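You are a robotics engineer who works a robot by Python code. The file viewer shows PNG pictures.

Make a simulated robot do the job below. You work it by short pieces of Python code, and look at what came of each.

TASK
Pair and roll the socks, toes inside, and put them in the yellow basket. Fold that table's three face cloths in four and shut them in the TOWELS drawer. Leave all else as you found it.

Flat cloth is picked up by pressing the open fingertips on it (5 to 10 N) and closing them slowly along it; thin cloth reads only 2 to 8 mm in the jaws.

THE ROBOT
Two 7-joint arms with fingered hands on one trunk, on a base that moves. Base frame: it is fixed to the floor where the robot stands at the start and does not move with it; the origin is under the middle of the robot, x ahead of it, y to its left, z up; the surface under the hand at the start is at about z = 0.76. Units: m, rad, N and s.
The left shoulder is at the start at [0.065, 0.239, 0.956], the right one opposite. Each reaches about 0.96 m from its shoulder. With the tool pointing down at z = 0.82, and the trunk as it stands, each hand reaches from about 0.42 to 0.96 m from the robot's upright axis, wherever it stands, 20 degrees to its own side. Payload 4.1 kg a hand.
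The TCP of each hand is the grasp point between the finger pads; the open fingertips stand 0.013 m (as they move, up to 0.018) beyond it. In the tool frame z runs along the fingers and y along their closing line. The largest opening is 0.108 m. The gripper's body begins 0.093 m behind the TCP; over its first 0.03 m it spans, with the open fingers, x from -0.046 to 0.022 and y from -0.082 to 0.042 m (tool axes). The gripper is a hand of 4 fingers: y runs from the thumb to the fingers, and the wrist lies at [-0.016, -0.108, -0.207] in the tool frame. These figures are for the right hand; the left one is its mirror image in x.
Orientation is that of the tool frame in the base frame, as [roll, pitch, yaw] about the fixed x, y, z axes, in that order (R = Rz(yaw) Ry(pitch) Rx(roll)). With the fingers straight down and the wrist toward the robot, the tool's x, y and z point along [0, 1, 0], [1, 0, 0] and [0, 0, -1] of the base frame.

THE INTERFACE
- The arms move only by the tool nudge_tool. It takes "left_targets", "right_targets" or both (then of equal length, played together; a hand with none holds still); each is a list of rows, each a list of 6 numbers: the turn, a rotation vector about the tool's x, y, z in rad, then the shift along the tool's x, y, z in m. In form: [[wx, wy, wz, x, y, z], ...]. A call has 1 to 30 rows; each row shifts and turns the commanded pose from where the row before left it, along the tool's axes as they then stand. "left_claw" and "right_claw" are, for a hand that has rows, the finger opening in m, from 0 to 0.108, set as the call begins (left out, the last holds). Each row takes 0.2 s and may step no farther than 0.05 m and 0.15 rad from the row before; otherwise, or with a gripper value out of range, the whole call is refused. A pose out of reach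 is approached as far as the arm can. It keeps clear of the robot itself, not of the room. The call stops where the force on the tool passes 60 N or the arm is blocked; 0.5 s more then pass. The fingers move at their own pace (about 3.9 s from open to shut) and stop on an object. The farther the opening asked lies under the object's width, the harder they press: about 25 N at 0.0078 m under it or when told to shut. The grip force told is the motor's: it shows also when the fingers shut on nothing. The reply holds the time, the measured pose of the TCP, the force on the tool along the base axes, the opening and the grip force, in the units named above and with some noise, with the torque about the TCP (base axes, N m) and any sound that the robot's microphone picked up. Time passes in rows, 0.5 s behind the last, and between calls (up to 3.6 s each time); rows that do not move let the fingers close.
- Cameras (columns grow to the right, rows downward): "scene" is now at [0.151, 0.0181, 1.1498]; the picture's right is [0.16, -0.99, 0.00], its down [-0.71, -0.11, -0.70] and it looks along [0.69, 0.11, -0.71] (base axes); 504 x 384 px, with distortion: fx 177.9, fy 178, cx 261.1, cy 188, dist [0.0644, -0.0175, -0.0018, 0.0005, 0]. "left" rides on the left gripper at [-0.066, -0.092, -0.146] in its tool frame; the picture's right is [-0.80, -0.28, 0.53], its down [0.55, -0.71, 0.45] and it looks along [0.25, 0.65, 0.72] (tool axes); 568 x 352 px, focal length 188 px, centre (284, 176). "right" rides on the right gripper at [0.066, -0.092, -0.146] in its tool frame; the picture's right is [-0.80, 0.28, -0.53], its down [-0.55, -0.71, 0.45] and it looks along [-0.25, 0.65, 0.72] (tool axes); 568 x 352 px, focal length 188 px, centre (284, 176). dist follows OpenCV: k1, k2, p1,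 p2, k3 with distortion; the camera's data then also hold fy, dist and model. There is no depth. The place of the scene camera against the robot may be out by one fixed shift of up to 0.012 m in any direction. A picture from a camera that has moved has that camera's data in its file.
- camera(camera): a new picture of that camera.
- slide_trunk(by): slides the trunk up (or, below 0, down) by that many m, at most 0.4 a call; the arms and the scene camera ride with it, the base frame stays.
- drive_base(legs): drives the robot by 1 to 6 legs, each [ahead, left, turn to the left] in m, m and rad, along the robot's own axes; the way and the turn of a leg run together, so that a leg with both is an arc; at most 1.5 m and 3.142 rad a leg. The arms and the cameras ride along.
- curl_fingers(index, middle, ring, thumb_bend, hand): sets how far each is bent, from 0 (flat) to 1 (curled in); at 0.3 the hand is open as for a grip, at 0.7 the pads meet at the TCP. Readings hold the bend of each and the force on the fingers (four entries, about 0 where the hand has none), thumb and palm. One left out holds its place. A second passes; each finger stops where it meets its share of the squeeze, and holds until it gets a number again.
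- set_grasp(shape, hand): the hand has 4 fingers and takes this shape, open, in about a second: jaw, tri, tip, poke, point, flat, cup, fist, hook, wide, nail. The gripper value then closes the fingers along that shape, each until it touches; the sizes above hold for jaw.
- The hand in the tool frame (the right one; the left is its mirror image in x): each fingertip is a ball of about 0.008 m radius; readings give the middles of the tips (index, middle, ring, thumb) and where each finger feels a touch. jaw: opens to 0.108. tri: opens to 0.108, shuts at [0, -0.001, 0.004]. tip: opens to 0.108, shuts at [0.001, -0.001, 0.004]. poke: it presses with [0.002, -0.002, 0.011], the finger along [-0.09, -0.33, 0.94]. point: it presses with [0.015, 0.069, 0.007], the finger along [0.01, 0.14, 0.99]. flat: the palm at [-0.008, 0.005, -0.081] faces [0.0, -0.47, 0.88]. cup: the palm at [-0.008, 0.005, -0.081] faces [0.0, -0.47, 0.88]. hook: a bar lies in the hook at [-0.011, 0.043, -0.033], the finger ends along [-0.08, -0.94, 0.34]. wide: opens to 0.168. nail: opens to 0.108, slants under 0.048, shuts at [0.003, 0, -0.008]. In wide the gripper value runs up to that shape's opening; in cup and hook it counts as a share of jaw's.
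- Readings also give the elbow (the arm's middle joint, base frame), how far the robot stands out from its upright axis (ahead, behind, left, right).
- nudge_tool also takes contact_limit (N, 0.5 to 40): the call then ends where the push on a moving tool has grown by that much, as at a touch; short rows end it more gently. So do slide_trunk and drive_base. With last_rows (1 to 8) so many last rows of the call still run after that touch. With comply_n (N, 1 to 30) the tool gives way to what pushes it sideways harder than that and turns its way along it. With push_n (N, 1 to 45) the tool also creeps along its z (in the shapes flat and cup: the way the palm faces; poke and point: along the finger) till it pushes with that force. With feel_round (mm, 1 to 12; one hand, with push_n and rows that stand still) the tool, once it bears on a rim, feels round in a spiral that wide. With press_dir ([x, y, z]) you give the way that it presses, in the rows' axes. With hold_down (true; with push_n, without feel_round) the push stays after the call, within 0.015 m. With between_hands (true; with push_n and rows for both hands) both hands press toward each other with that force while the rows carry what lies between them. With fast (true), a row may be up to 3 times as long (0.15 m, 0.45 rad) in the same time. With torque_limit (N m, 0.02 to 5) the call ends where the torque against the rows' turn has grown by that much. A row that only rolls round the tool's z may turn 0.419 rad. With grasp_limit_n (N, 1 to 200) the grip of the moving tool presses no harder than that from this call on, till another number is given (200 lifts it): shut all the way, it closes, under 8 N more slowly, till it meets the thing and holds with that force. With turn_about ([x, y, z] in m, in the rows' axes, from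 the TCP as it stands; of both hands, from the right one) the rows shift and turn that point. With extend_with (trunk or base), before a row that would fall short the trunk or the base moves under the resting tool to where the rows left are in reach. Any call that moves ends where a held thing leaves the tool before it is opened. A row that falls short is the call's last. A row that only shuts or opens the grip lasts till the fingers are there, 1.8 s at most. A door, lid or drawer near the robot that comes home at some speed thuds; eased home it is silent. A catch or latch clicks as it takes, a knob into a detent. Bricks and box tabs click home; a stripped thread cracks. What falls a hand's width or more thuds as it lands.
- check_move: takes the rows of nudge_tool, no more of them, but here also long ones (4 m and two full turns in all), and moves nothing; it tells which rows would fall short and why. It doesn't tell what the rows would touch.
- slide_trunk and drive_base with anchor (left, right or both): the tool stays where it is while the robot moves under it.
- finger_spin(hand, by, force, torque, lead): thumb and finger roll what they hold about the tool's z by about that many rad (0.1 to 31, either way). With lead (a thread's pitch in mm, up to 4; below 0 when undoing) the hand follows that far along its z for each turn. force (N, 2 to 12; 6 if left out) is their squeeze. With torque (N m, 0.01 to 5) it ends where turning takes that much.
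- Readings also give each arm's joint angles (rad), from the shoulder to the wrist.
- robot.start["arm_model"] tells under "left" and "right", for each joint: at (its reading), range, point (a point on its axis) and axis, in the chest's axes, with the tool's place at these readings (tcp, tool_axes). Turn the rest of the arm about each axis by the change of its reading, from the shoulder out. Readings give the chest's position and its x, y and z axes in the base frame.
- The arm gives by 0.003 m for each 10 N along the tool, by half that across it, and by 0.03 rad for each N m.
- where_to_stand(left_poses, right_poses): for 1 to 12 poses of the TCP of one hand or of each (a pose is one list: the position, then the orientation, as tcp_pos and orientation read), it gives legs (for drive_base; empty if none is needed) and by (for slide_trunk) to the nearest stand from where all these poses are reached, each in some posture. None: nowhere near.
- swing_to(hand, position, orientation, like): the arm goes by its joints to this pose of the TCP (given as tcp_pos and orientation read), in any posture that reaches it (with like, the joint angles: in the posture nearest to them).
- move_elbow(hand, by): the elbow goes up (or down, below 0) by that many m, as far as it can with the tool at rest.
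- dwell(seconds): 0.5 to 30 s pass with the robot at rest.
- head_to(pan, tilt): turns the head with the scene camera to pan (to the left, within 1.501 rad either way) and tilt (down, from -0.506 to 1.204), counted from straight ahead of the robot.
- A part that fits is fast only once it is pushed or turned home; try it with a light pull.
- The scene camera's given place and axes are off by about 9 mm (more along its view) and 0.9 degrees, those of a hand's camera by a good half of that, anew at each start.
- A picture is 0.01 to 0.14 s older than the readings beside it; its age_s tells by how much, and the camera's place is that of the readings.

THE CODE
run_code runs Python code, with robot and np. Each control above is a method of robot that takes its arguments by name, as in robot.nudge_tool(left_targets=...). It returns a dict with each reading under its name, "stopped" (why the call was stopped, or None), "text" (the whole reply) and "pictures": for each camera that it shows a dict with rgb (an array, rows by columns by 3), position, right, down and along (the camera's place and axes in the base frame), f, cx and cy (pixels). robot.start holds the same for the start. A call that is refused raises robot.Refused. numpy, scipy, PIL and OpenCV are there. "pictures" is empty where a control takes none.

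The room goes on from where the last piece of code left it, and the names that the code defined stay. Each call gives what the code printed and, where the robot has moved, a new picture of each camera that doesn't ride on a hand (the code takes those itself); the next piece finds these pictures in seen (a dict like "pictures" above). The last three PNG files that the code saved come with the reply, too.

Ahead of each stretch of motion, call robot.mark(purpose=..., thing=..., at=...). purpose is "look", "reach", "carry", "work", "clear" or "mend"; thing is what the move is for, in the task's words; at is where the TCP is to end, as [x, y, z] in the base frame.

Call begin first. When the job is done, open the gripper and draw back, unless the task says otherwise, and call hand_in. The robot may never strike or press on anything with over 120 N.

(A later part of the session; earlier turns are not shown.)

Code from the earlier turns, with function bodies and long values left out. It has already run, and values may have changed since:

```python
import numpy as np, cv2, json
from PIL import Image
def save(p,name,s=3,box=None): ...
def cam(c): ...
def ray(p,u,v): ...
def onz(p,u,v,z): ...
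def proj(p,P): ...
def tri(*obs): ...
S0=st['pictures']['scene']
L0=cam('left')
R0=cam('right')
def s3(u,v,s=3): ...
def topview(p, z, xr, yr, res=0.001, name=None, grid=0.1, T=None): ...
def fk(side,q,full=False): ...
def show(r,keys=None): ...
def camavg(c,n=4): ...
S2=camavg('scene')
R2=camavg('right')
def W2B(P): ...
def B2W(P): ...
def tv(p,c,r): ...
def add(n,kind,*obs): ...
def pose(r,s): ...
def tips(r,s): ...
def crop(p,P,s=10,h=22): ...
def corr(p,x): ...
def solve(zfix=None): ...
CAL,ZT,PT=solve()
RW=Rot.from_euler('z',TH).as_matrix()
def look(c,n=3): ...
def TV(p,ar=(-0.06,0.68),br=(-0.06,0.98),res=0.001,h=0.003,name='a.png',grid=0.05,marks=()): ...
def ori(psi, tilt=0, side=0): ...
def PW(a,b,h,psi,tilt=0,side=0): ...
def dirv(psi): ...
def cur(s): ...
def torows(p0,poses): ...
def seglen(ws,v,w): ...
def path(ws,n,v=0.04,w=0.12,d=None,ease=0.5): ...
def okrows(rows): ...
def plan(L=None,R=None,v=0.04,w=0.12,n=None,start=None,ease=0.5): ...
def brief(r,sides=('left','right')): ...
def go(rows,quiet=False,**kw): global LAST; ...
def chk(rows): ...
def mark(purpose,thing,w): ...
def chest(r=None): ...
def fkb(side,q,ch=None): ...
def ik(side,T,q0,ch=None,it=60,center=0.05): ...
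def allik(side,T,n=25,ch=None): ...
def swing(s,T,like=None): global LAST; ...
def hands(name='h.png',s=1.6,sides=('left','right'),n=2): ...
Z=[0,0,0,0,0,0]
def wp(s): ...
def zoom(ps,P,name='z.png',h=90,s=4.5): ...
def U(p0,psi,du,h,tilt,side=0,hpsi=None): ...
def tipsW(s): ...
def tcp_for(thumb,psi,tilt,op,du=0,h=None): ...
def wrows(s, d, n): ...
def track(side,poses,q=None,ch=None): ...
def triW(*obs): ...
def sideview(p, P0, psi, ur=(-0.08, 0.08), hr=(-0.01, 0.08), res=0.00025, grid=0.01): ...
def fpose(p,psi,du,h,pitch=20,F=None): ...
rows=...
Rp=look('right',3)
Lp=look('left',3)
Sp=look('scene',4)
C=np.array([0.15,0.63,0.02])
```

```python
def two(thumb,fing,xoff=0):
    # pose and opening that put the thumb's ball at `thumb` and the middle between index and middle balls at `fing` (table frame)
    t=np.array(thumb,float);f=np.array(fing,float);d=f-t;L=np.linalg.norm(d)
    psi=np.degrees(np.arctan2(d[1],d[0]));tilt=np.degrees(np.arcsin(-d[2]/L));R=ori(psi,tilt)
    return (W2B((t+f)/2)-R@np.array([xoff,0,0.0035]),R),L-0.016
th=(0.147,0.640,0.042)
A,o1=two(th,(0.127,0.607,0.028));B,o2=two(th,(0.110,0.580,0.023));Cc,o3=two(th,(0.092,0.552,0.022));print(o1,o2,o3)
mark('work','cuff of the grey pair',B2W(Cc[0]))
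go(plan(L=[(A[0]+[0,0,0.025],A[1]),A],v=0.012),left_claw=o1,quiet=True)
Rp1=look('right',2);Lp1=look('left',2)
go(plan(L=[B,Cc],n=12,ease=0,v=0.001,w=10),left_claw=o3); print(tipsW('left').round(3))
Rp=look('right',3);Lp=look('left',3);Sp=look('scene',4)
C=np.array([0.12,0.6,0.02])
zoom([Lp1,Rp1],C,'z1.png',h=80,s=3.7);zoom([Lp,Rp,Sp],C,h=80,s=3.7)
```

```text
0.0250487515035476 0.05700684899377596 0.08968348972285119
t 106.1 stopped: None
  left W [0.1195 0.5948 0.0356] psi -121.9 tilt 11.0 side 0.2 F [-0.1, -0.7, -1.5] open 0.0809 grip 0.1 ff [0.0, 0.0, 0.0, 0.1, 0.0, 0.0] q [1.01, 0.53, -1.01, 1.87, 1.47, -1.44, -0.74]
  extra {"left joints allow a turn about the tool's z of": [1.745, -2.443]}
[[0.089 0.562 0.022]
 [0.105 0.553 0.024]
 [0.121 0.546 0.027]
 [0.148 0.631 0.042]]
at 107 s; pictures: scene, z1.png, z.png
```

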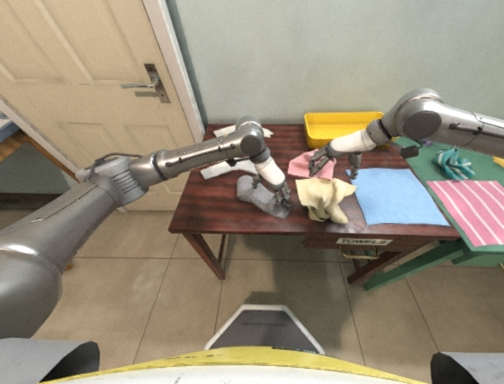

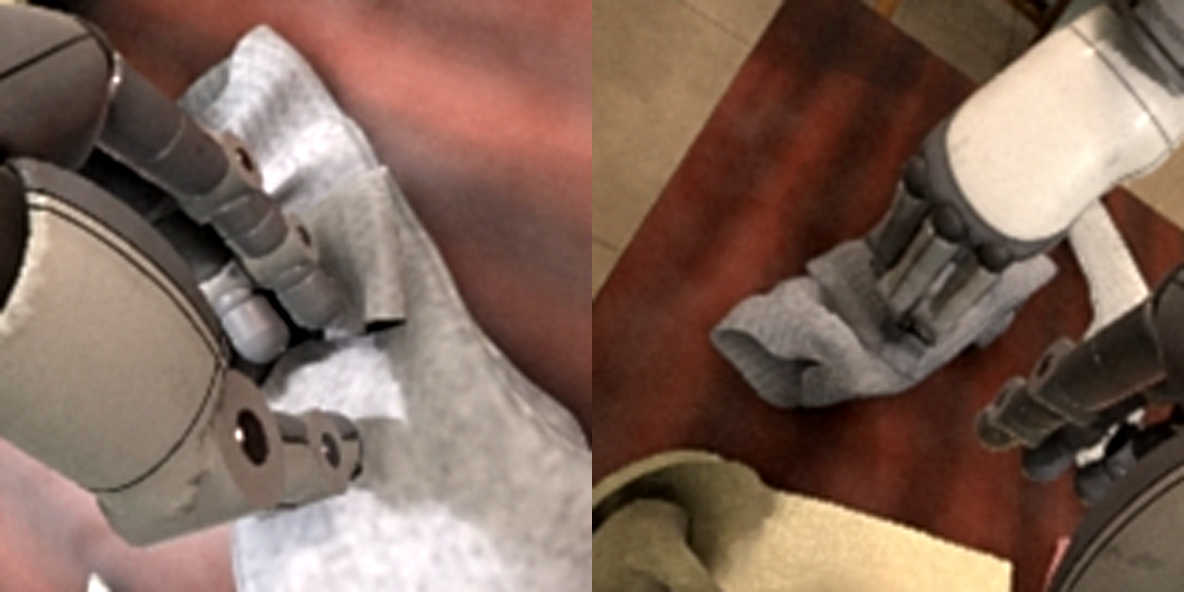

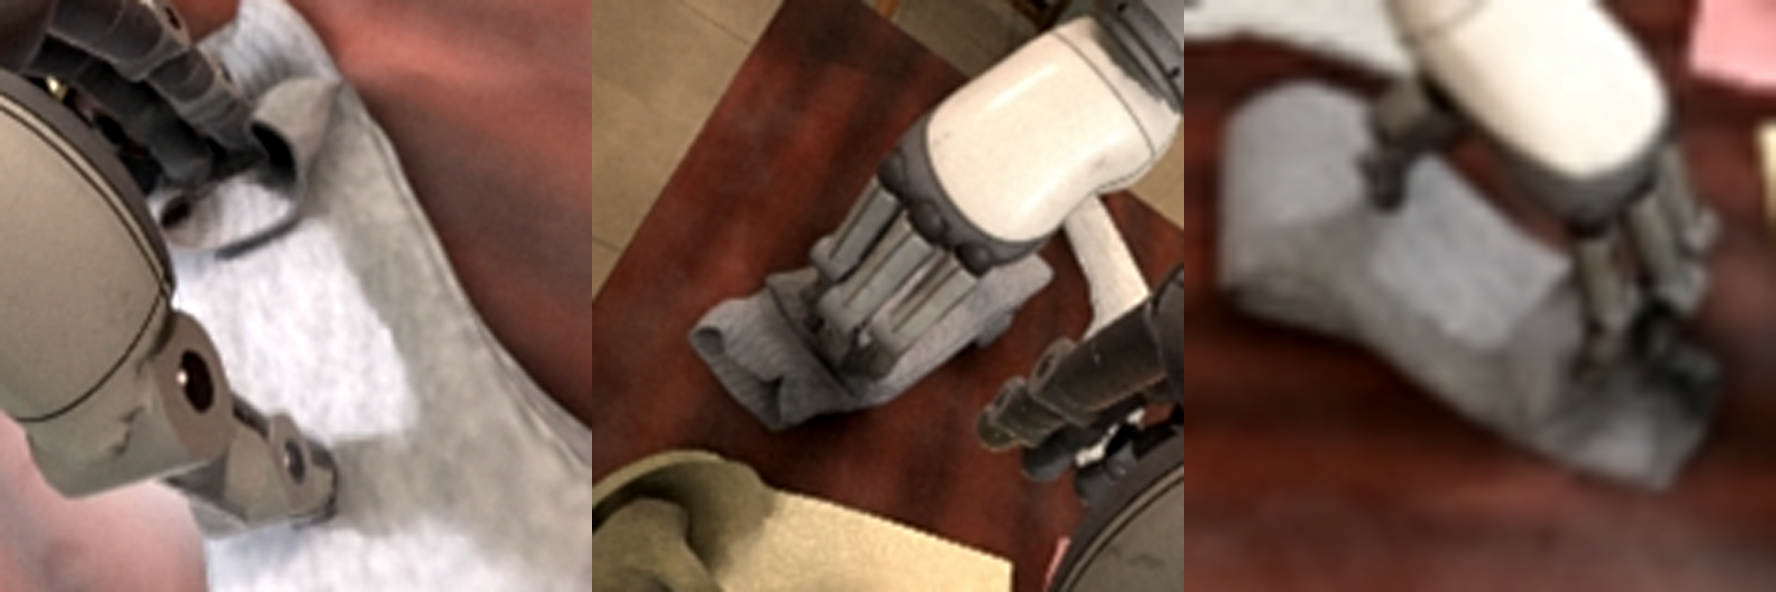

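```python
D,o4=two((0.146,0.631,0.040),(0.080,0.528,0.021));print(o4)
go(plan(L=[D],n=5,ease=0),left_claw=0.108,quiet=True)
p1=wp('left')
mark('reach','grey pair',(0.155,0.66,0.03))
go(plan(L=[PW(p1[0]-0.008,p1[1]-0.012,0.04,-122,10),PW(p1[0]-0.006,p1[1]-0.01,0.07,-121,10),PW(0.152,0.658,0.085,-114,10)],v=0.014))
Rp=look('right',3);Lp=look('left',3);Sp=look('scene',4)
C=np.array([0.13,0.61,0.02])
zoom([Lp,Rp,Sp],C,h=90,s=3.3)
Image.fromarray(np.hstack([TV(p,(0.02,0.28),(0.48,0.76),0.0004,h=0.02,name=None,marks=tipsW('left')) for p in(Rp,Sp)])).save('a.png')
```

```text
0.10779822292747175
t 110.9 stopped: None
  left W [0.1517 0.6586 0.0848] psi -114.1 tilt 9.7 side -0.2 F [-0.2, -1.3, 0.0] open 0.1056 grip 0.1 ff [0.0, 0.1, 0.0, 0.0, 0.0, 0.0] q [1.02, 0.67, -0.89, 1.88, 1.58, -1.48, -0.71]
  extra {"left joints allow a turn about the tool's z of": [2.618, -2.094]}
at 111 s; pictures: scene, z.png, a.png
```

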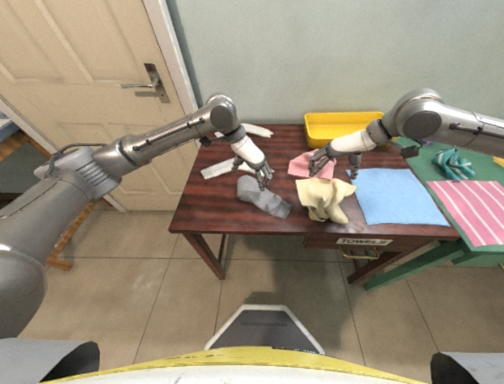

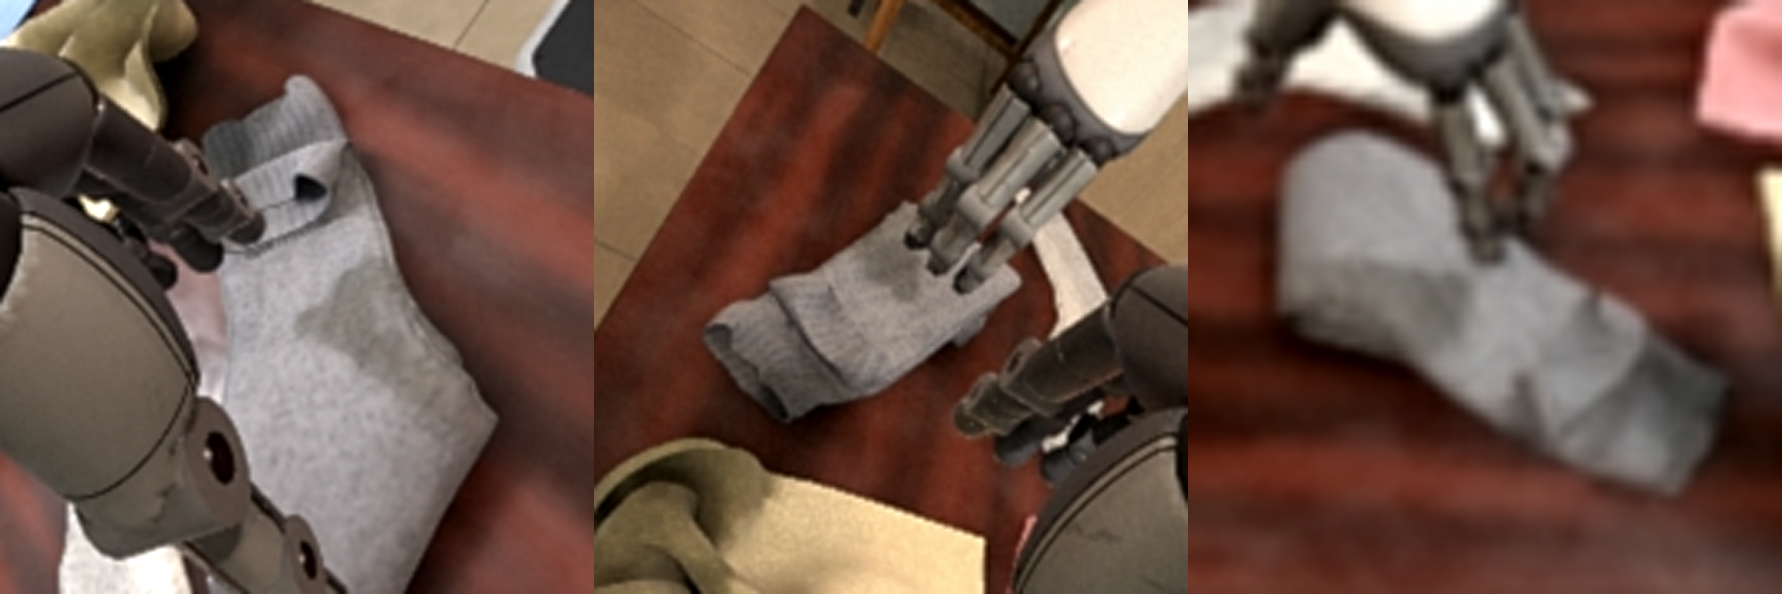

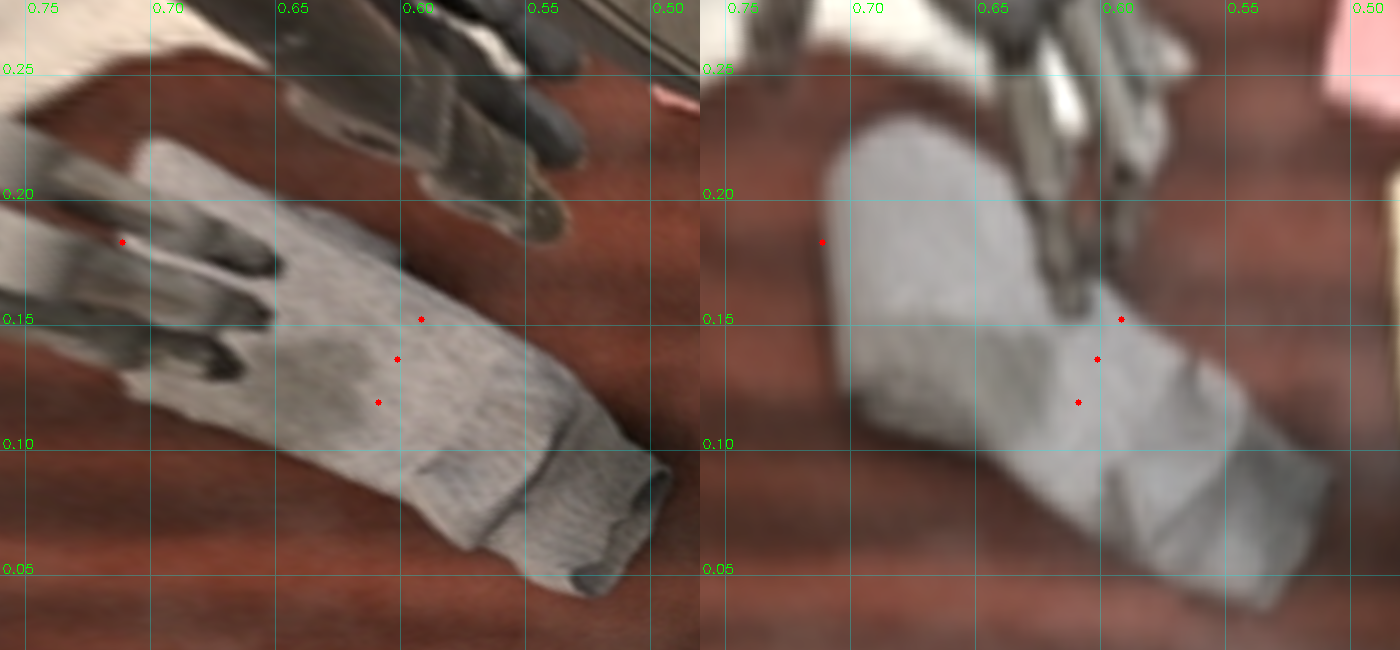

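```python
G,og=two((0.178,0.724,0.017),(0.137,0.608,0.020),xoff=0.004);print(og)
go(plan(L=[(G[0]+[0,0,0.03],G[1]),G],v=0.014),quiet=True); print(tipsW('left').round(3))
mark('work','grey pair',B2W(G[0]))
go(dict(left_targets=[Z]*12),left_claw=0.038); print(tipsW('left').round(3))
Rp=look('right',3);Lp=look('left',3);Sp=look('scene',4)
C=np.array([0.15,0.65,0.02])
zoom([Lp,Rp,Sp],C,h=80,s=3.7)
```

```text
0.10706908628896208
[[0.125 0.614 0.018]
 [0.142 0.607 0.018]
 [0.159 0.6   0.022]
 [0.181 0.723 0.018]]
t 116.4 stopped: None
  left W [0.1537 0.6673 0.0218] psi -109.6 tilt -1.2 side 0.1 F [0.0, -0.4, -0.2] open 0.0255 grip 0.5 ff [0.1, 0.0, 0.0, 0.0, 0.0, 0.0] q [0.85, 0.68, -0.84, 1.8, 1.6, -1.33, -0.86]
  extra {'left_mean force': [0.05, -0.33, -0.37], 'right_mean force': [0.69, -2.89, -0.66], "left joints allow a turn about the tool's z of": [2.618, -2.443]}
[[0.139 0.651 0.019]
 [0.157 0.648 0.018]
 [0.175 0.647 0.022]
 [0.161 0.687 0.02 ]]
at 116 s; pictures: scene, z.png
```

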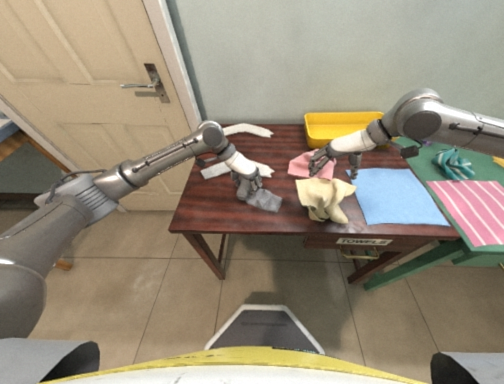

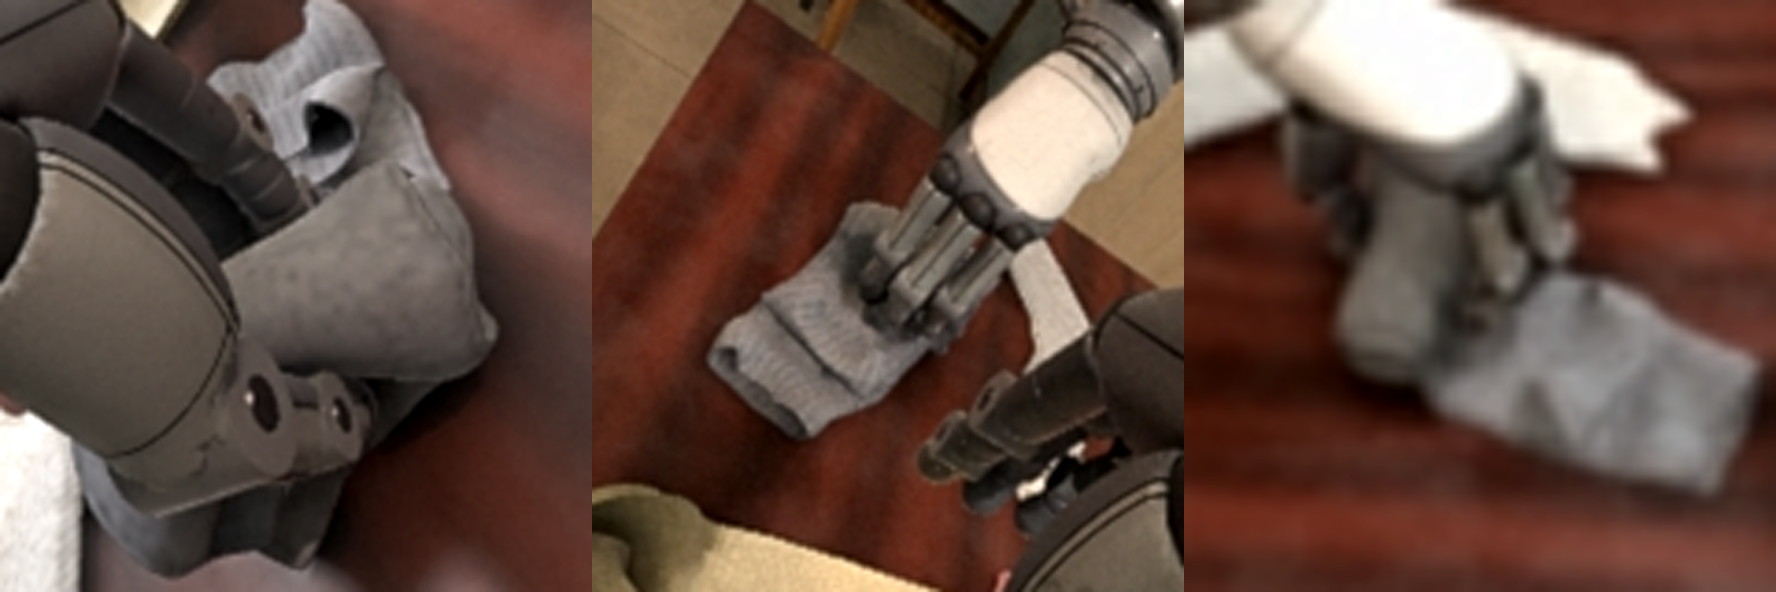

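```python
mark('work','grey pair',(0.135,0.66,0.035))
rows=plan(L=[PW(0.152,0.672,0.05,-107,-6),PW(0.145,0.70,0.10,-100,-22),PW(0.14,0.735,0.125,-95,-35)],v=0.018,w=0.1)
chk(rows);go(rows)
Rp=look('right',3);Lp=look('left',3);Sp=look('scene',4)
zoom([Lp,Rp,Sp],wp('left')-[0,0,0.03],h=80,s=3.7)
```

```text
8 rows: every row is in reach
left fingertips at the last pose, as now bent (base frame): [[0.85, 0.808, 0.912], [0.868, 0.805, 0.91], [0.886, 0.806, 0.911], [0.867, 0.839, 0.89]]
t 119.2 stopped: None
  left W [0.1397 0.7342 0.1241] psi -94.7 tilt -35.2 side 0.2 F [0.8, 0.0, -1.4] open 0.0244 grip 0.3 ff [0.0, 0.0, 0.0, 0.1, 0.0, 0.1] q [0.54, 0.85, -0.36, 1.87, 2.08, -1.19, -0.99]
  extra {"left joints allow a turn about the tool's z of": [2.618, -3.316]}
at 120 s; pictures: scene, z.png
```

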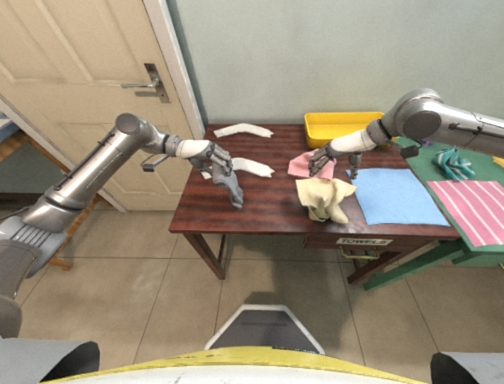

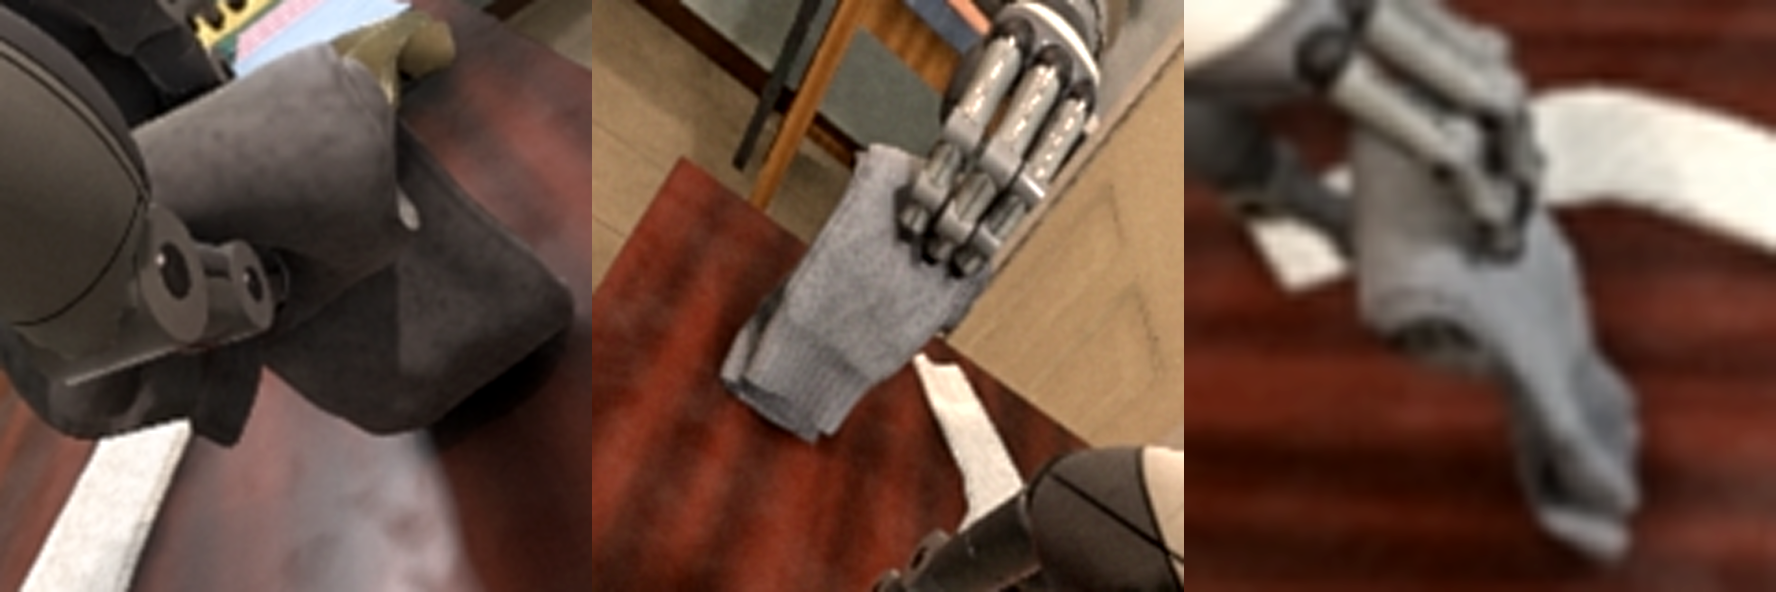

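```python
rows=plan(L=[PW(0.138,0.71,0.108,-95,-35),PW(0.135,0.675,0.085,-95,-35),PW(0.132,0.64,0.058,-95,-36),PW(0.13,0.615,0.04,-95,-38)],v=0.014,w=0.1)
chk(rows);go(rows)
Rp=look('right',3);Lp=look('left',3);Sp=look('scene',4)
zoom([Lp,Rp,Sp],wp('left')-[0,0,0.01],h=80,s=3.7)
```

```text
11 rows: every row is in reach
left fingertips at the last pose, as now bent (base frame): [[0.821, 0.693, 0.827], [0.839, 0.69, 0.827], [0.857, 0.691, 0.827], [0.838, 0.721, 0.804]]
t 127.1 stopped: None
  left W [0.1302 0.6158 0.0407] psi -94.7 tilt -38.1 side -0.4 F [0.2, 0.2, -1.0] open 0.0244 grip 0.5 ff [0.0, 0.0, 0.0, 0.0, 0.0, 0.0] q [0.53, 0.61, -0.56, 1.82, 1.88, -1.02, -1.02]
  extra {"left joints allow a turn about the tool's z of": [2.618, -2.443]}
at 127 s; pictures: scene, z.png
```

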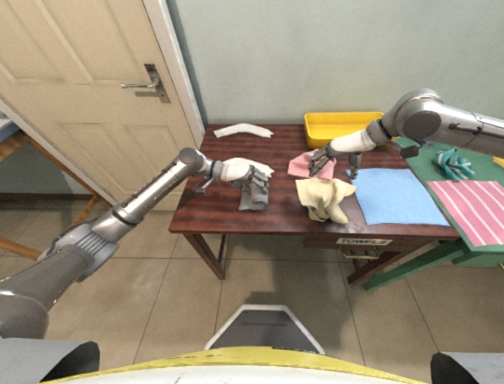

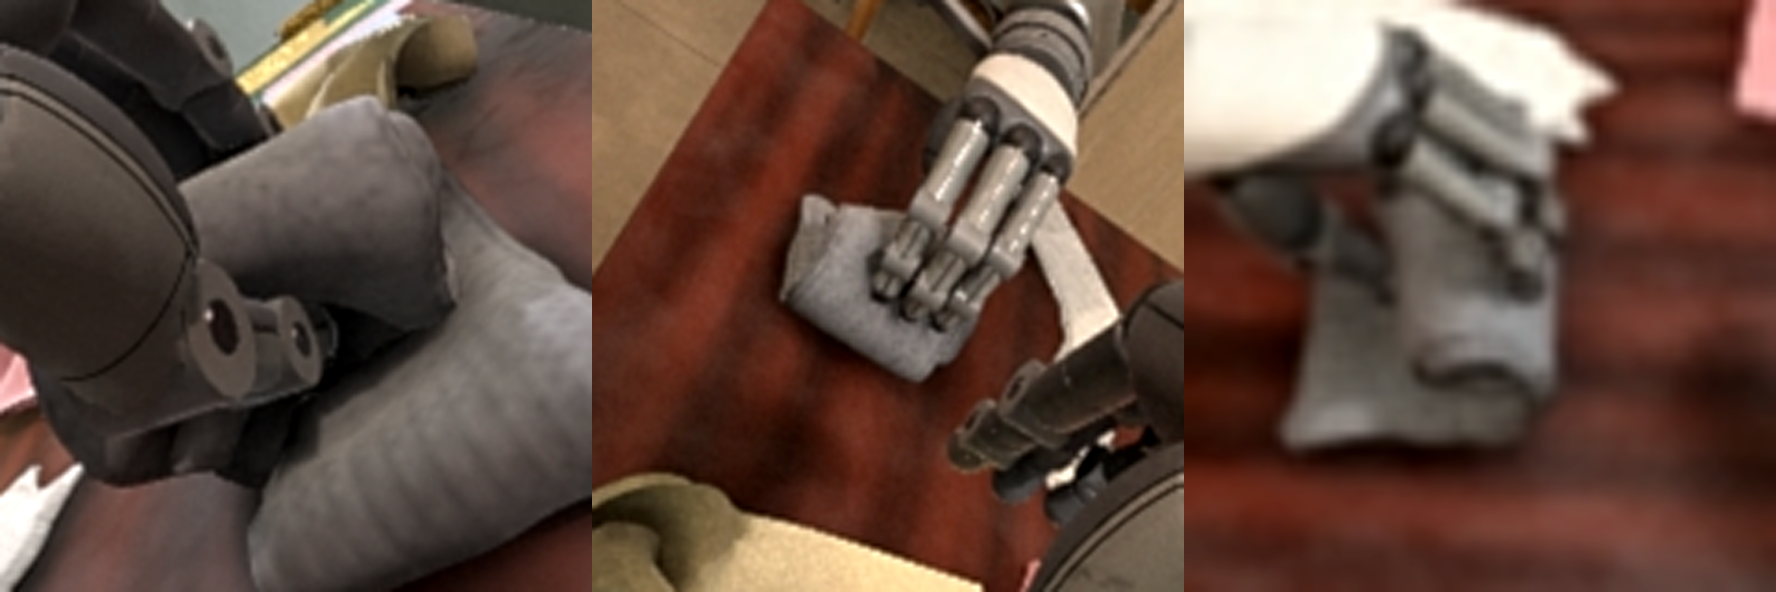

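```python
t=tipsW('left'); print(t.round(3)); f=(t[0]+t[1])/2
def by_fingers(f,psi,tilt,op):
    R=ori(psi,tilt); return (W2B(f)-R@np.array([0,op/2+0.008,0.004]),R)
ws=[by_fingers(f+[-0.003,0.005,0.001],-94,-28,0.04),by_fingers(f+[-0.006,0.012,0],-93,-20,0.058),by_fingers(f+[-0.008,0.018,0.004],-92,-14,0.07),by_fingers(f+[-0.008,0.02,0.04],-90,-8,0.07)]
mark('clear','grey pair',(0.16,0.85,0.14))
go(plan(L=ws,n=10,ease=0.1,v=0.01,w=0.15),left_claw=0.07,quiet=True)
go(plan(L=[PW(0.14,0.74,0.12,-80,0),PW(0.16,0.85,0.14,-72,0)],v=0.035))
Rp=look('right',3);Lp=look('left',3);Sp=look('scene',4)
C=np.array([0.12,0.63,0.02])
zoom([Lp,Rp,Sp],C,h=55,s=5.4)
Image.fromarray(np.hstack([TV(p,(0.02,0.24),(0.52,0.74),0.0004,h=0.025,name=None) for p in(Lp,Rp,Sp)])).save('a.png')
```

```text
[[0.121 0.601 0.049]
 [0.139 0.599 0.048]
 [0.156 0.604 0.048]
 [0.132 0.63  0.025]]
t 132.0 stopped: None
  left W [0.1594 0.849  0.139 ] psi -72.0 tilt -0.2 side 0.1 F [-0.5, -1.2, -0.7] open 0.069 grip 0.0 ff [0.0, 0.0, 0.1, 0.0, 0.0, 0.0] q [0.7, 1.16, -0.55, 2.08, 1.62, -1.2, -0.35]
  extra {"left joints allow a turn about the tool's z of": [2.967, -2.793]}
at 132 s; pictures: scene, z.png, a.png
```

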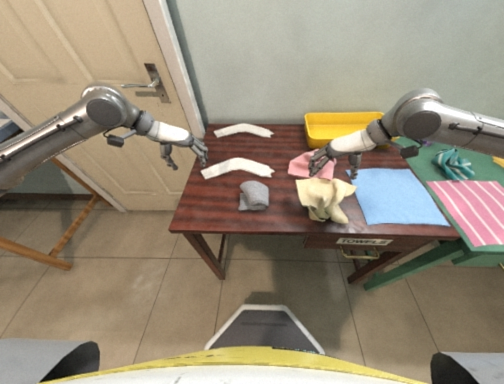

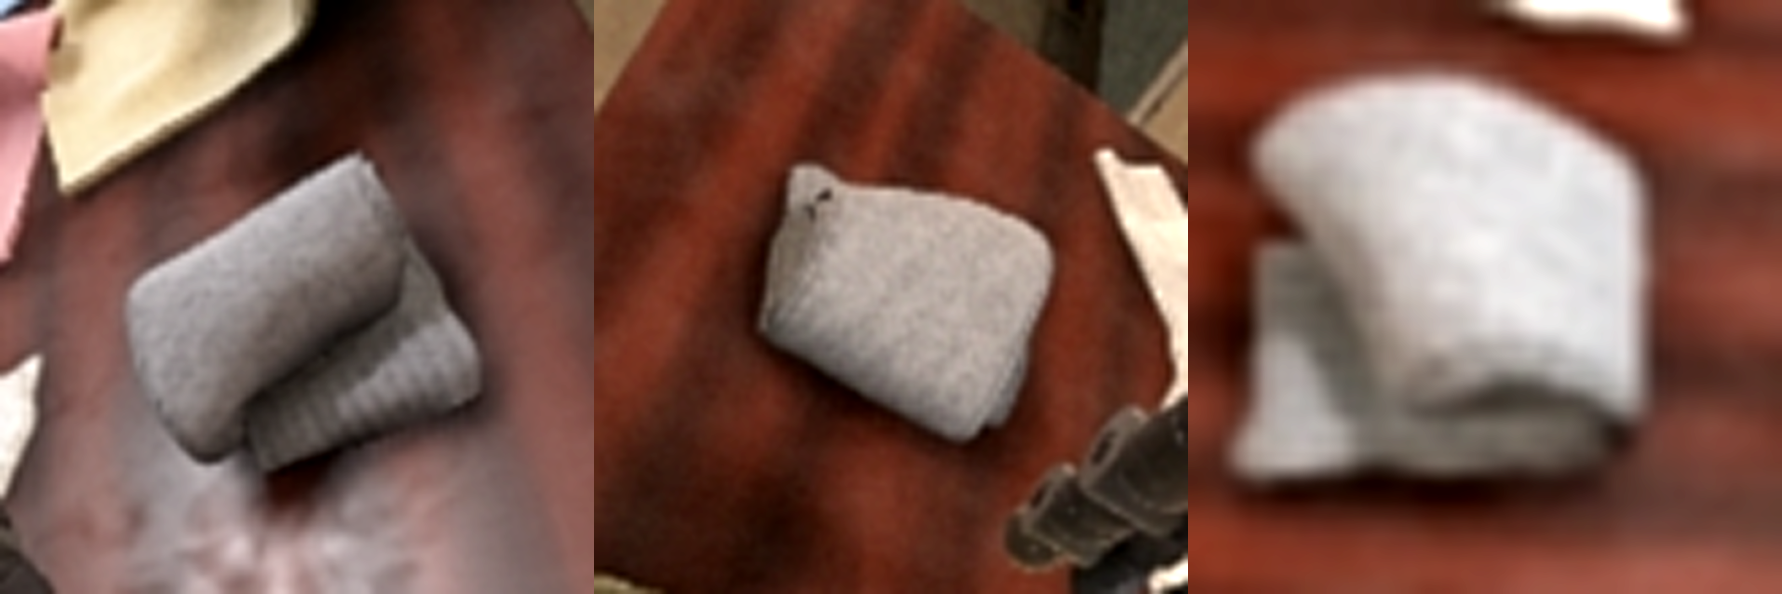

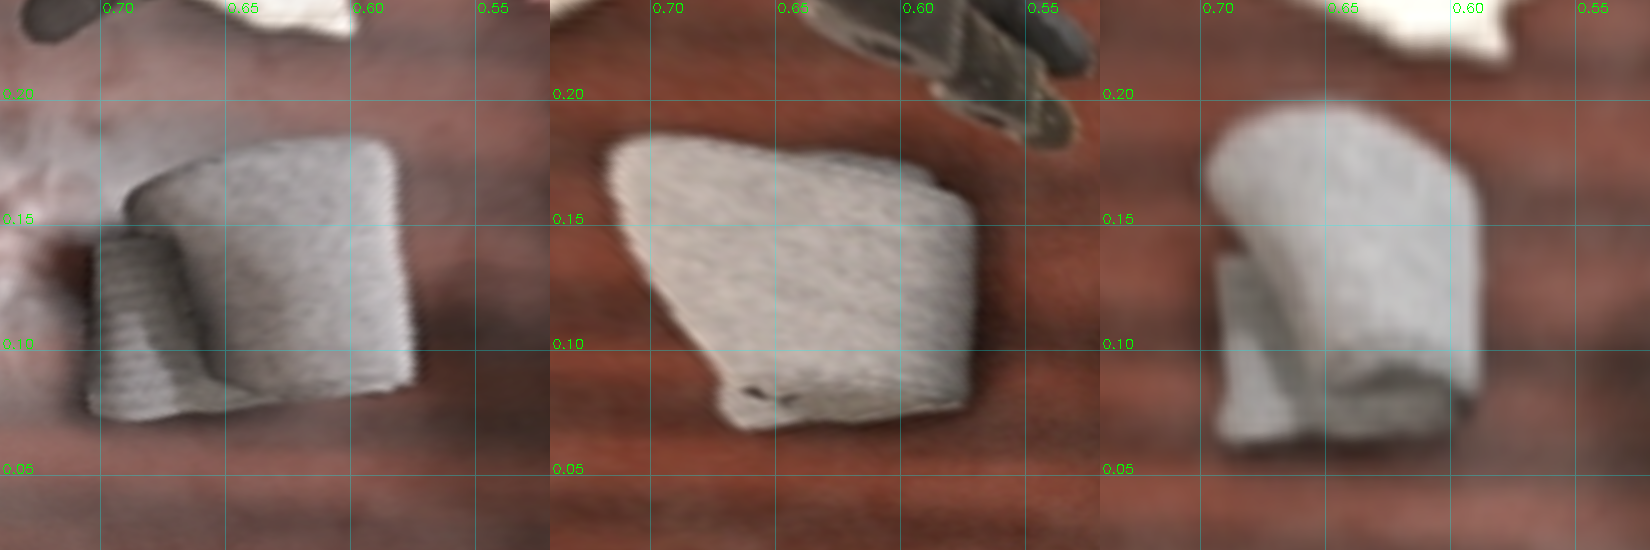

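```python
G,og=two((0.124,0.577,0.017),(0.117,0.7005,0.0112),xoff=-0.003);print(og,B2W(G[0]))
mark('reach','grey roll',B2W(G[0]))
rows=plan(R=[PW(0.125,0.56,0.115,88,0),(G[0]+[0,0,0.055],G[1]),G],v=0.025)
chk(rows);go(rows,right_claw=0.108); print(tipsW('right').round(3))
Rp1=look('right',2);Lp1=look('left',2)
go(dict(right_targets=wrows('right',[0,-0.008,0],10)+[Z]*3),right_claw=0.04); print(tipsW('right').round(3))
Rp=look('right',3);Lp=look('left',3);Sp=look('scene',4)
zoom([Lp1,Rp1],C,'z1.png',h=80,s=3.7);zoom([Lp,Rp,Sp],C,h=70,s=4.3)
```

```text
0.10783412292256127 [0.11749553 0.6387439  0.01759616]
13 rows: every row is in reach
right fingertips at the last pose, as now bent (base frame): [[0.822, 0.795, 0.79], [0.841, 0.793, 0.79], [0.858, 0.791, 0.795], [0.824, 0.671, 0.798]]
t 135.4 stopped: None
  right W [0.1174 0.6398 0.0178] psi 93.0 tilt 2.5 side 0.2 F [-1.7, -2.3, -0.1] open 0.1053 grip 0.0 ff [0.0, 0.0, 0.0, 0.0, 0.0, 0.0] q [1.02, 0.62, -1.19, 1.95, 1.27, -1.02, -0.18]
  extra {"right joints allow a turn about the tool's z of": [1.745, -3.142]}
[[0.105 0.701 0.012]
 [0.123 0.703 0.011]
 [0.142 0.703 0.015]
 [0.127 0.579 0.019]]
t 139.7 stopped: None
  right W [0.1177 0.6315 0.0193] psi 93.1 tilt 2.5 side 0.1 F [-1.1, -2.1, 0.5] open 0.0177 grip 0.2 ff [0.0, 0.1, 0.0, 0.0, 0.0, 0.0] q [1.02, 0.64, -1.18, 1.96, 1.28, -1.02, -0.2]
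  extra {'left_mean force': [-0.93, -0.1, -0.4], 'right_mean force': [-0.93, -1.85, 0.51], "right joints allow a turn about the tool's z of": [1.745, -3.142]}
[[0.109 0.648 0.013]
 [0.126 0.65  0.014]
 [0.143 0.645 0.017]
 [0.119 0.612 0.016]]
at 140 s; pictures: scene, z1.png, z.png
```

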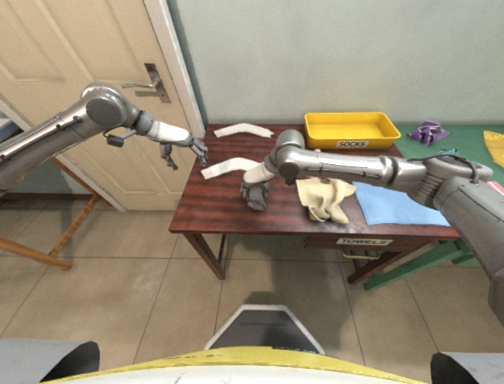

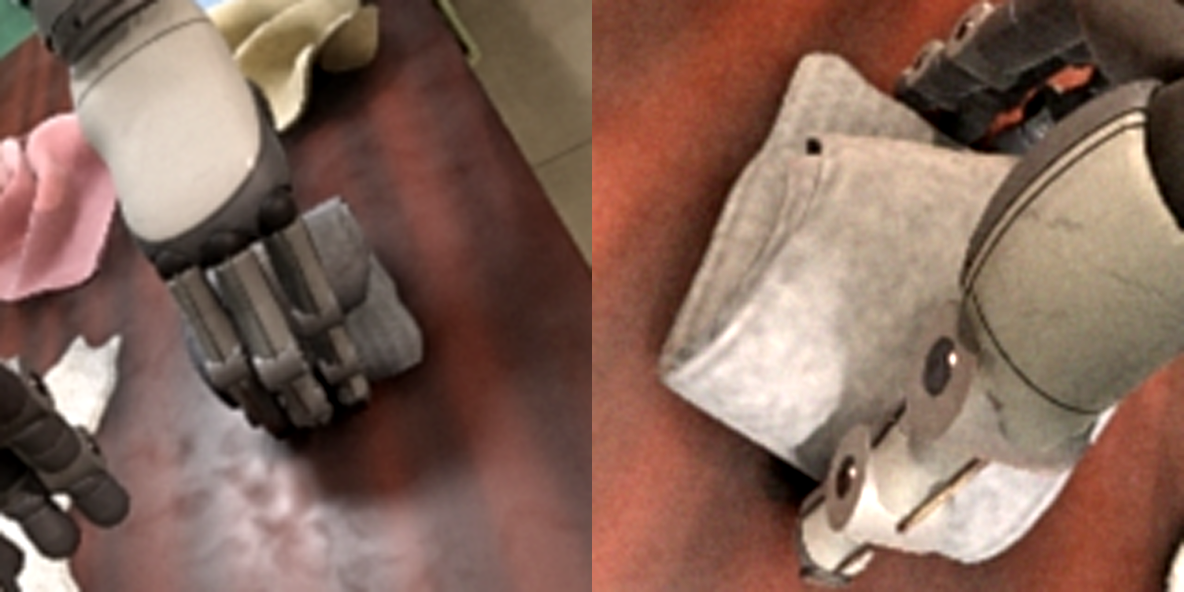

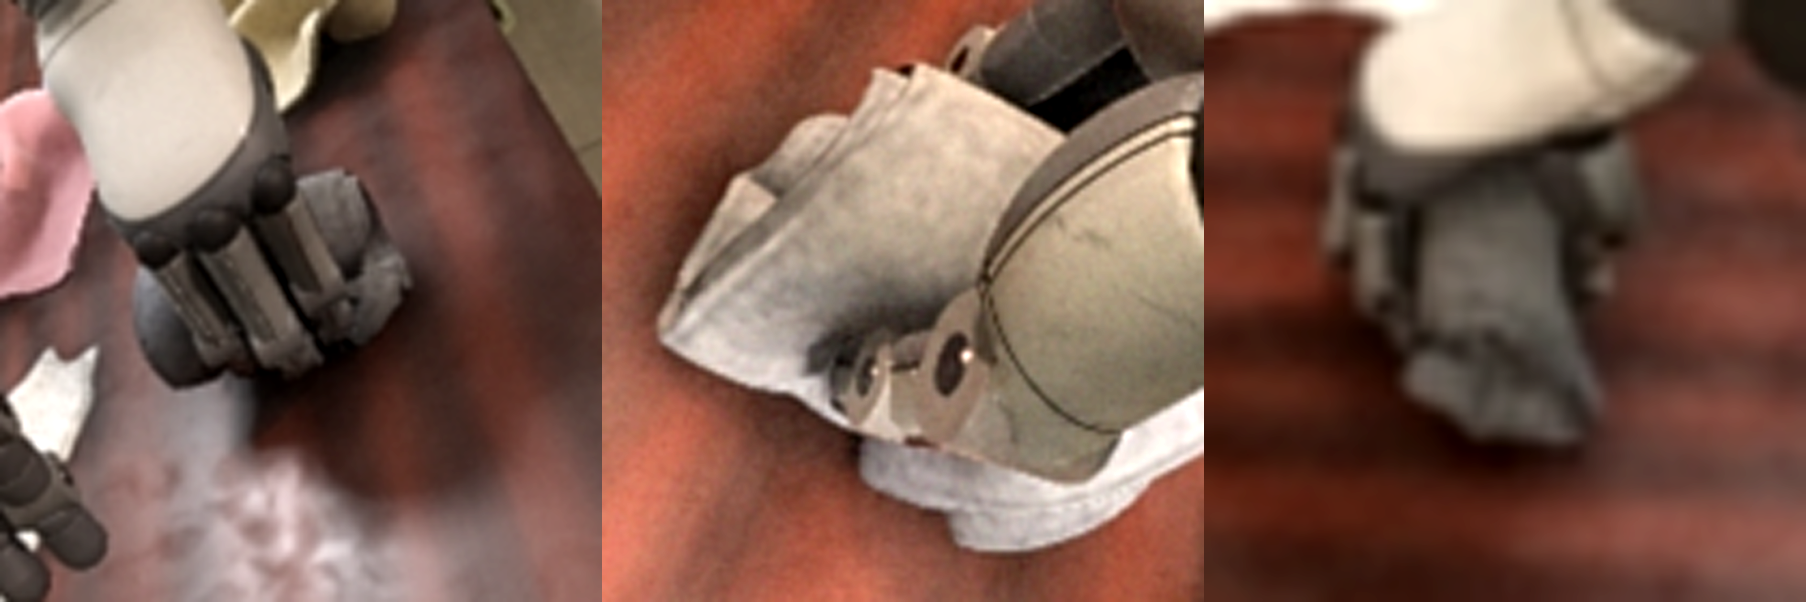

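```python
mark('carry','grey roll',(0.51,0.18,0.04))
p1=wp('right')
go(plan(R=[PW(p1[0],p1[1]-0.005,0.08,92,2),PW(0.17,0.55,0.15,85,5),PW(0.26,0.40,0.17,75,8)],v=0.035))
Rp=look('right',3);Lp=look('left',3);Sp=look('scene',4)
zoom([Lp,Rp,Sp],wp('right'),h=70,s=4.3)
S2c=corr(S2,CAL);S0c=corr(S0,CAL);R0c=corr(R0,CAL);R2c=corr(R2,CAL);L0c=corr(L0,CAL)
print('rim near right',triW((S2c,*s3(1200,412)),(R0c,*s3(622,180,2)),(R2c,*s3(820,588,2))))
print('rim near left',triW((S2c,*s3(925,415)),(S0c,*s3(636,270))))
print('rim far right',triW((S2c,*s3(1152,339)),(R0c,*s3(655,145,2))))
print('rim far left',triW((S2c,*s3(917,342)),(S0c,*s3(685,238))))
TV(S2c,(0.3,0.7),(-0.06,0.5),0.0007,h=0.085);
```

```text
t 142.5 stopped: None
  right W [0.2599 0.3992 0.1702] psi 75.2 tilt 8.0 side -0.1 F [0.5, -0.7, -0.6] open 0.0171 grip 0.3 ff [0.0, 0.1, 0.0, 0.0, 0.1, 0.1] q [1.17, 1.0, -0.94, 1.72, 1.69, -1.25, -0.41]
  extra {"right joints allow a turn about the tool's z of": [3.142, -2.618]}
rim near right (array([0.425 , 0.0243, 0.0572]), [0.0024, 0.0059, 0.0046])
rim near left (array([0.437 , 0.41  , 0.0518]), [0.004, 0.004])
rim far right (array([0.6154, 0.0246, 0.058 ]), [0.0032, 0.0032])
rim far left (array([0.6162, 0.4047, 0.0607]), [0.0017, 0.0017])
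at 143 s; pictures: scene, z.png, a.png
```

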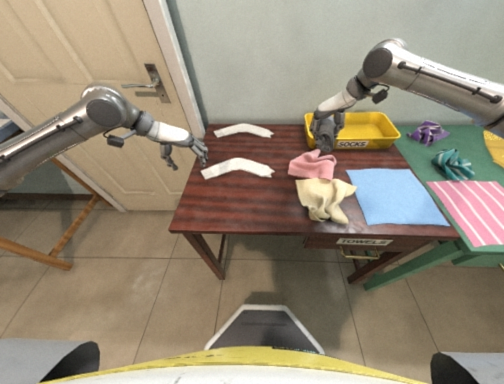

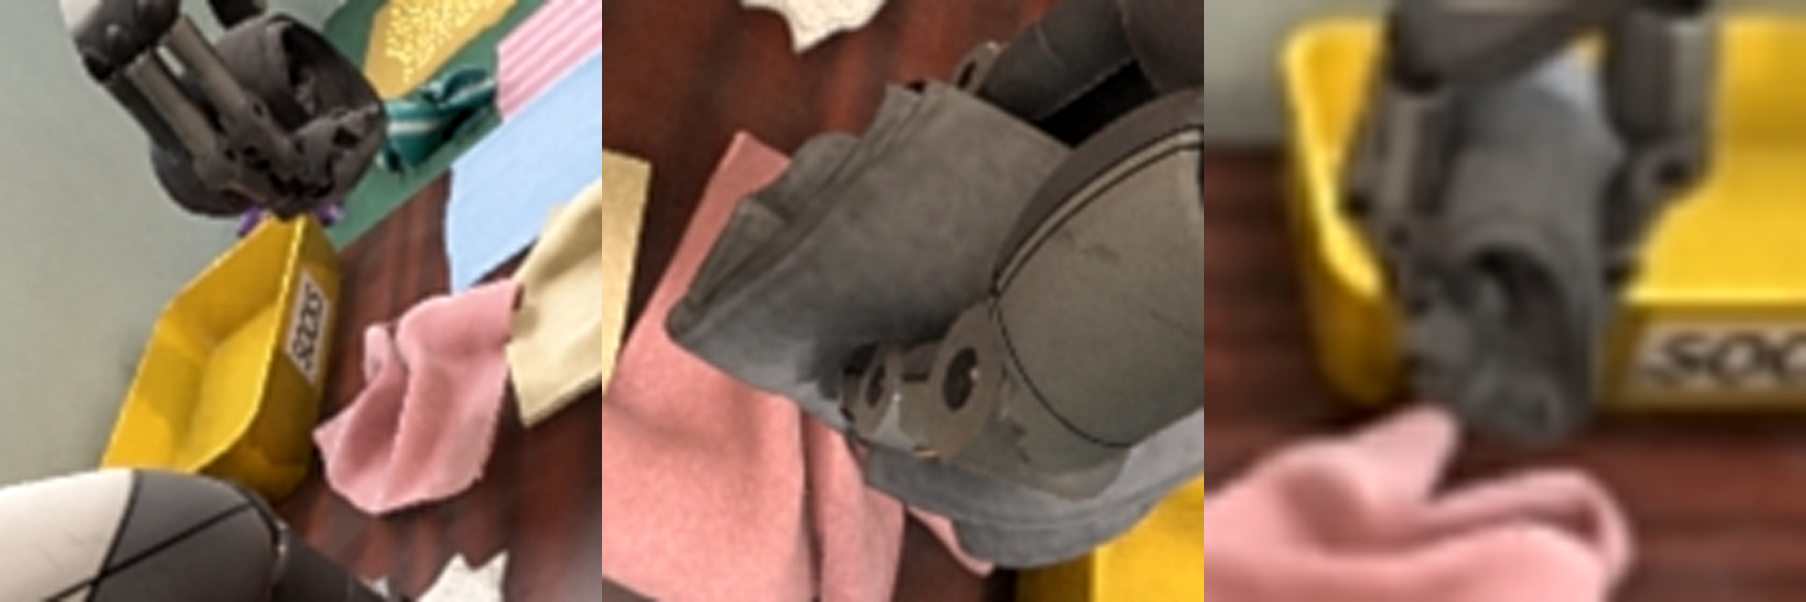

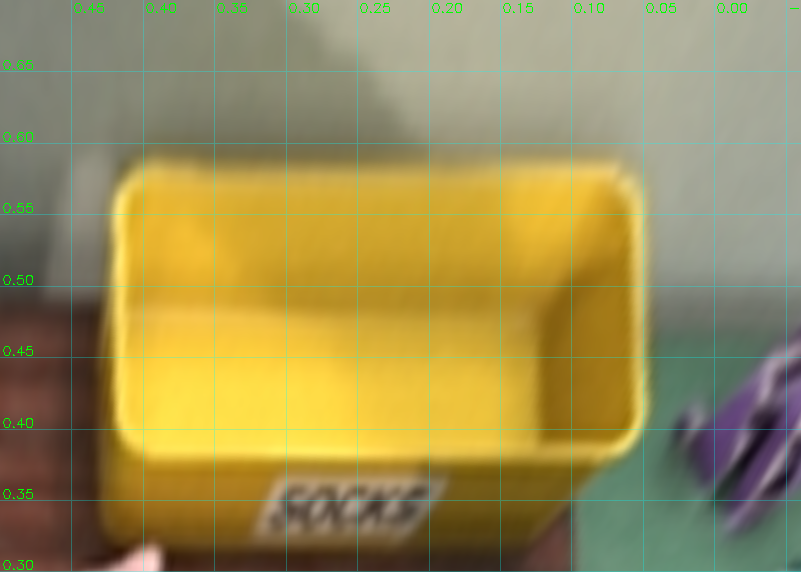

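```python
def shifted(da,db,dz=0):
    c,A=chest(); return (c+RW@np.array([da,db,dz]),A)
print(B2W(chest()[0]))
for da,db in((0.16,0),(0.2,0),(0.2,-0.03)):
    ch=shifted(da,db);print(da,db)
    track('right',[PW(0.45,0.3,0.15,70,15),PW(0.51,0.2,0.04,65,30),PW(0.51,0.2,0.04,80,30),PW(0.545,0.62,0.016,67,0),PW(0.275,0.62,0.016,67,0)],ch=ch)
    track('left',[PW(0.54,0.83,0.016,-58,0),PW(0.255,0.83,0.016,-58,0),PW(0.28,0.6,0.03,-112,20)],ch=ch)
```

```text
[-0.40182712  0.59862768  0.3754    ]
0.16 0
   [0.45 0.3  0.15] [ 1.22  1.05 -1.06  1.51  1.72 -1.29 -0.55] err 0.000 elbow [0.13 0.11 0.38]
   [0.51 0.2  0.04] [ 1.23  0.74 -1.17  0.81  1.56 -1.36 -0.86] err 0.000 elbow [0.19 0.2  0.33]
   [0.51 0.2  0.04] [ 1.23  0.75 -1.18  0.84  1.58 -1.38 -1.1 ] err 0.000 elbow [0.19 0.2  0.33]
   [0.545 0.62  0.016] [ 1.22  0.27 -0.98  0.84  1.45 -0.97 -0.56] err 0.000 elbow [0.21 0.37 0.27]
   [0.275 0.62  0.016] [ 0.87  0.66 -1.18  2.09  0.82 -1.05  0.38] err 0.000 elbow [0.13 0.19 0.2 ]
   [0.54  0.83  0.016] [ 0.98  0.65 -0.74  1.09  1.44 -1.09 -0.64] err 0.000 elbow [0.16 1.   0.24]
   [0.255 0.83  0.016] [ 0.42  1.14 -0.73  2.26  1.08 -0.94  0.03] err 0.000 elbow [-0.04  1.17  0.23]
   [0.28 0.6  0.03] [ 1.25  0.6  -1.35  1.91  1.45 -1.21 -0.44] err 0.000 elbow [0.2  0.95 0.31]
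0.2 0
   [0.45 0.3  0.15] [ 1.18  1.14 -1.06  1.7   1.72 -1.25 -0.46] err 0.000 elbow [0.15 0.08 0.38]
   [0.51 0.2  0.04] [ 1.18  0.91 -1.22  1.16  1.58 -1.31 -0.68] err 0.000 elbow [0.2  0.14 0.33]
   [0.51 0.2  0.04] [ 1.19  0.92 -1.23  1.17  1.61 -1.33 -0.93] err 0.000 elbow [0.2  0.14 0.34]
   [0.545 0.62  0.016] [ 1.16  0.4  -1.08  1.17  1.38 -0.92 -0.32] err 0.000 elbow [0.24 0.31 0.26]
   [0.275 0.62  0.016] [ 0.86  0.68 -1.24  2.2   0.73 -1.07  0.49] err 0.000 elbow [0.17 0.18 0.2 ]
   [0.54  0.83  0.016] [ 0.89  0.76 -0.77  1.34  1.41 -1.05 -0.5 ] err 0.000 elbow [0.17 1.04 0.23]
   [0.255 0.83  0.016] [ 0.34  1.2  -0.73  2.37  1.   -0.91  0.09] err 0.000 elbow [-0.02  1.18  0.24]
   [0.28 0.6  0.03] [ 1.23  0.62 -1.38  2.04  1.39 -1.2  -0.33] err 0.000 elbow [0.24 0.96 0.31]
0.2 -0.03
   [0.45 0.3  0.15] [ 1.2   1.11 -1.08  1.72  1.69 -1.24 -0.39] err 0.000 elbow [0.16 0.06 0.38]
   [0.51 0.2  0.04] [ 1.19  0.9  -1.24  1.2   1.57 -1.3  -0.61] err 0.000 elbow [0.2  0.12 0.34]
   [0.51 0.2  0.04] [ 1.2   0.9  -1.25  1.22  1.6  -1.32 -0.86] err 0.000 elbow [0.2  0.12 0.34]
   [0.545 0.62  0.016] [ 1.18  0.34 -1.09  1.11  1.37 -0.91 -0.3 ] err 0.000 elbow [0.25 0.31 0.26]
   [0.275 0.62  0.016] [ 0.9   0.61 -1.27  2.15  0.71 -1.08  0.54] err 0.000 elbow [0.18 0.18 0.19]
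   [0.54  0.83  0.016] [ 0.88  0.78 -0.74  1.31  1.45 -1.07 -0.56] err 0.000 elbow [0.16 1.02 0.24]
   [0.255 0.83  0.016] [ 0.28  1.25 -0.66  2.35  1.1  -0.87 -0.  ] err 0.000 elbow [-0.04  1.16  0.25]
   [0.28 0.6  0.03] [ 1.2   0.7  -1.36  2.08  1.39 -1.21 -0.36] err 0.000 elbow [0.23 0.95 0.3 ]
at 143 s; pictures: none, as the robot has not moved
```

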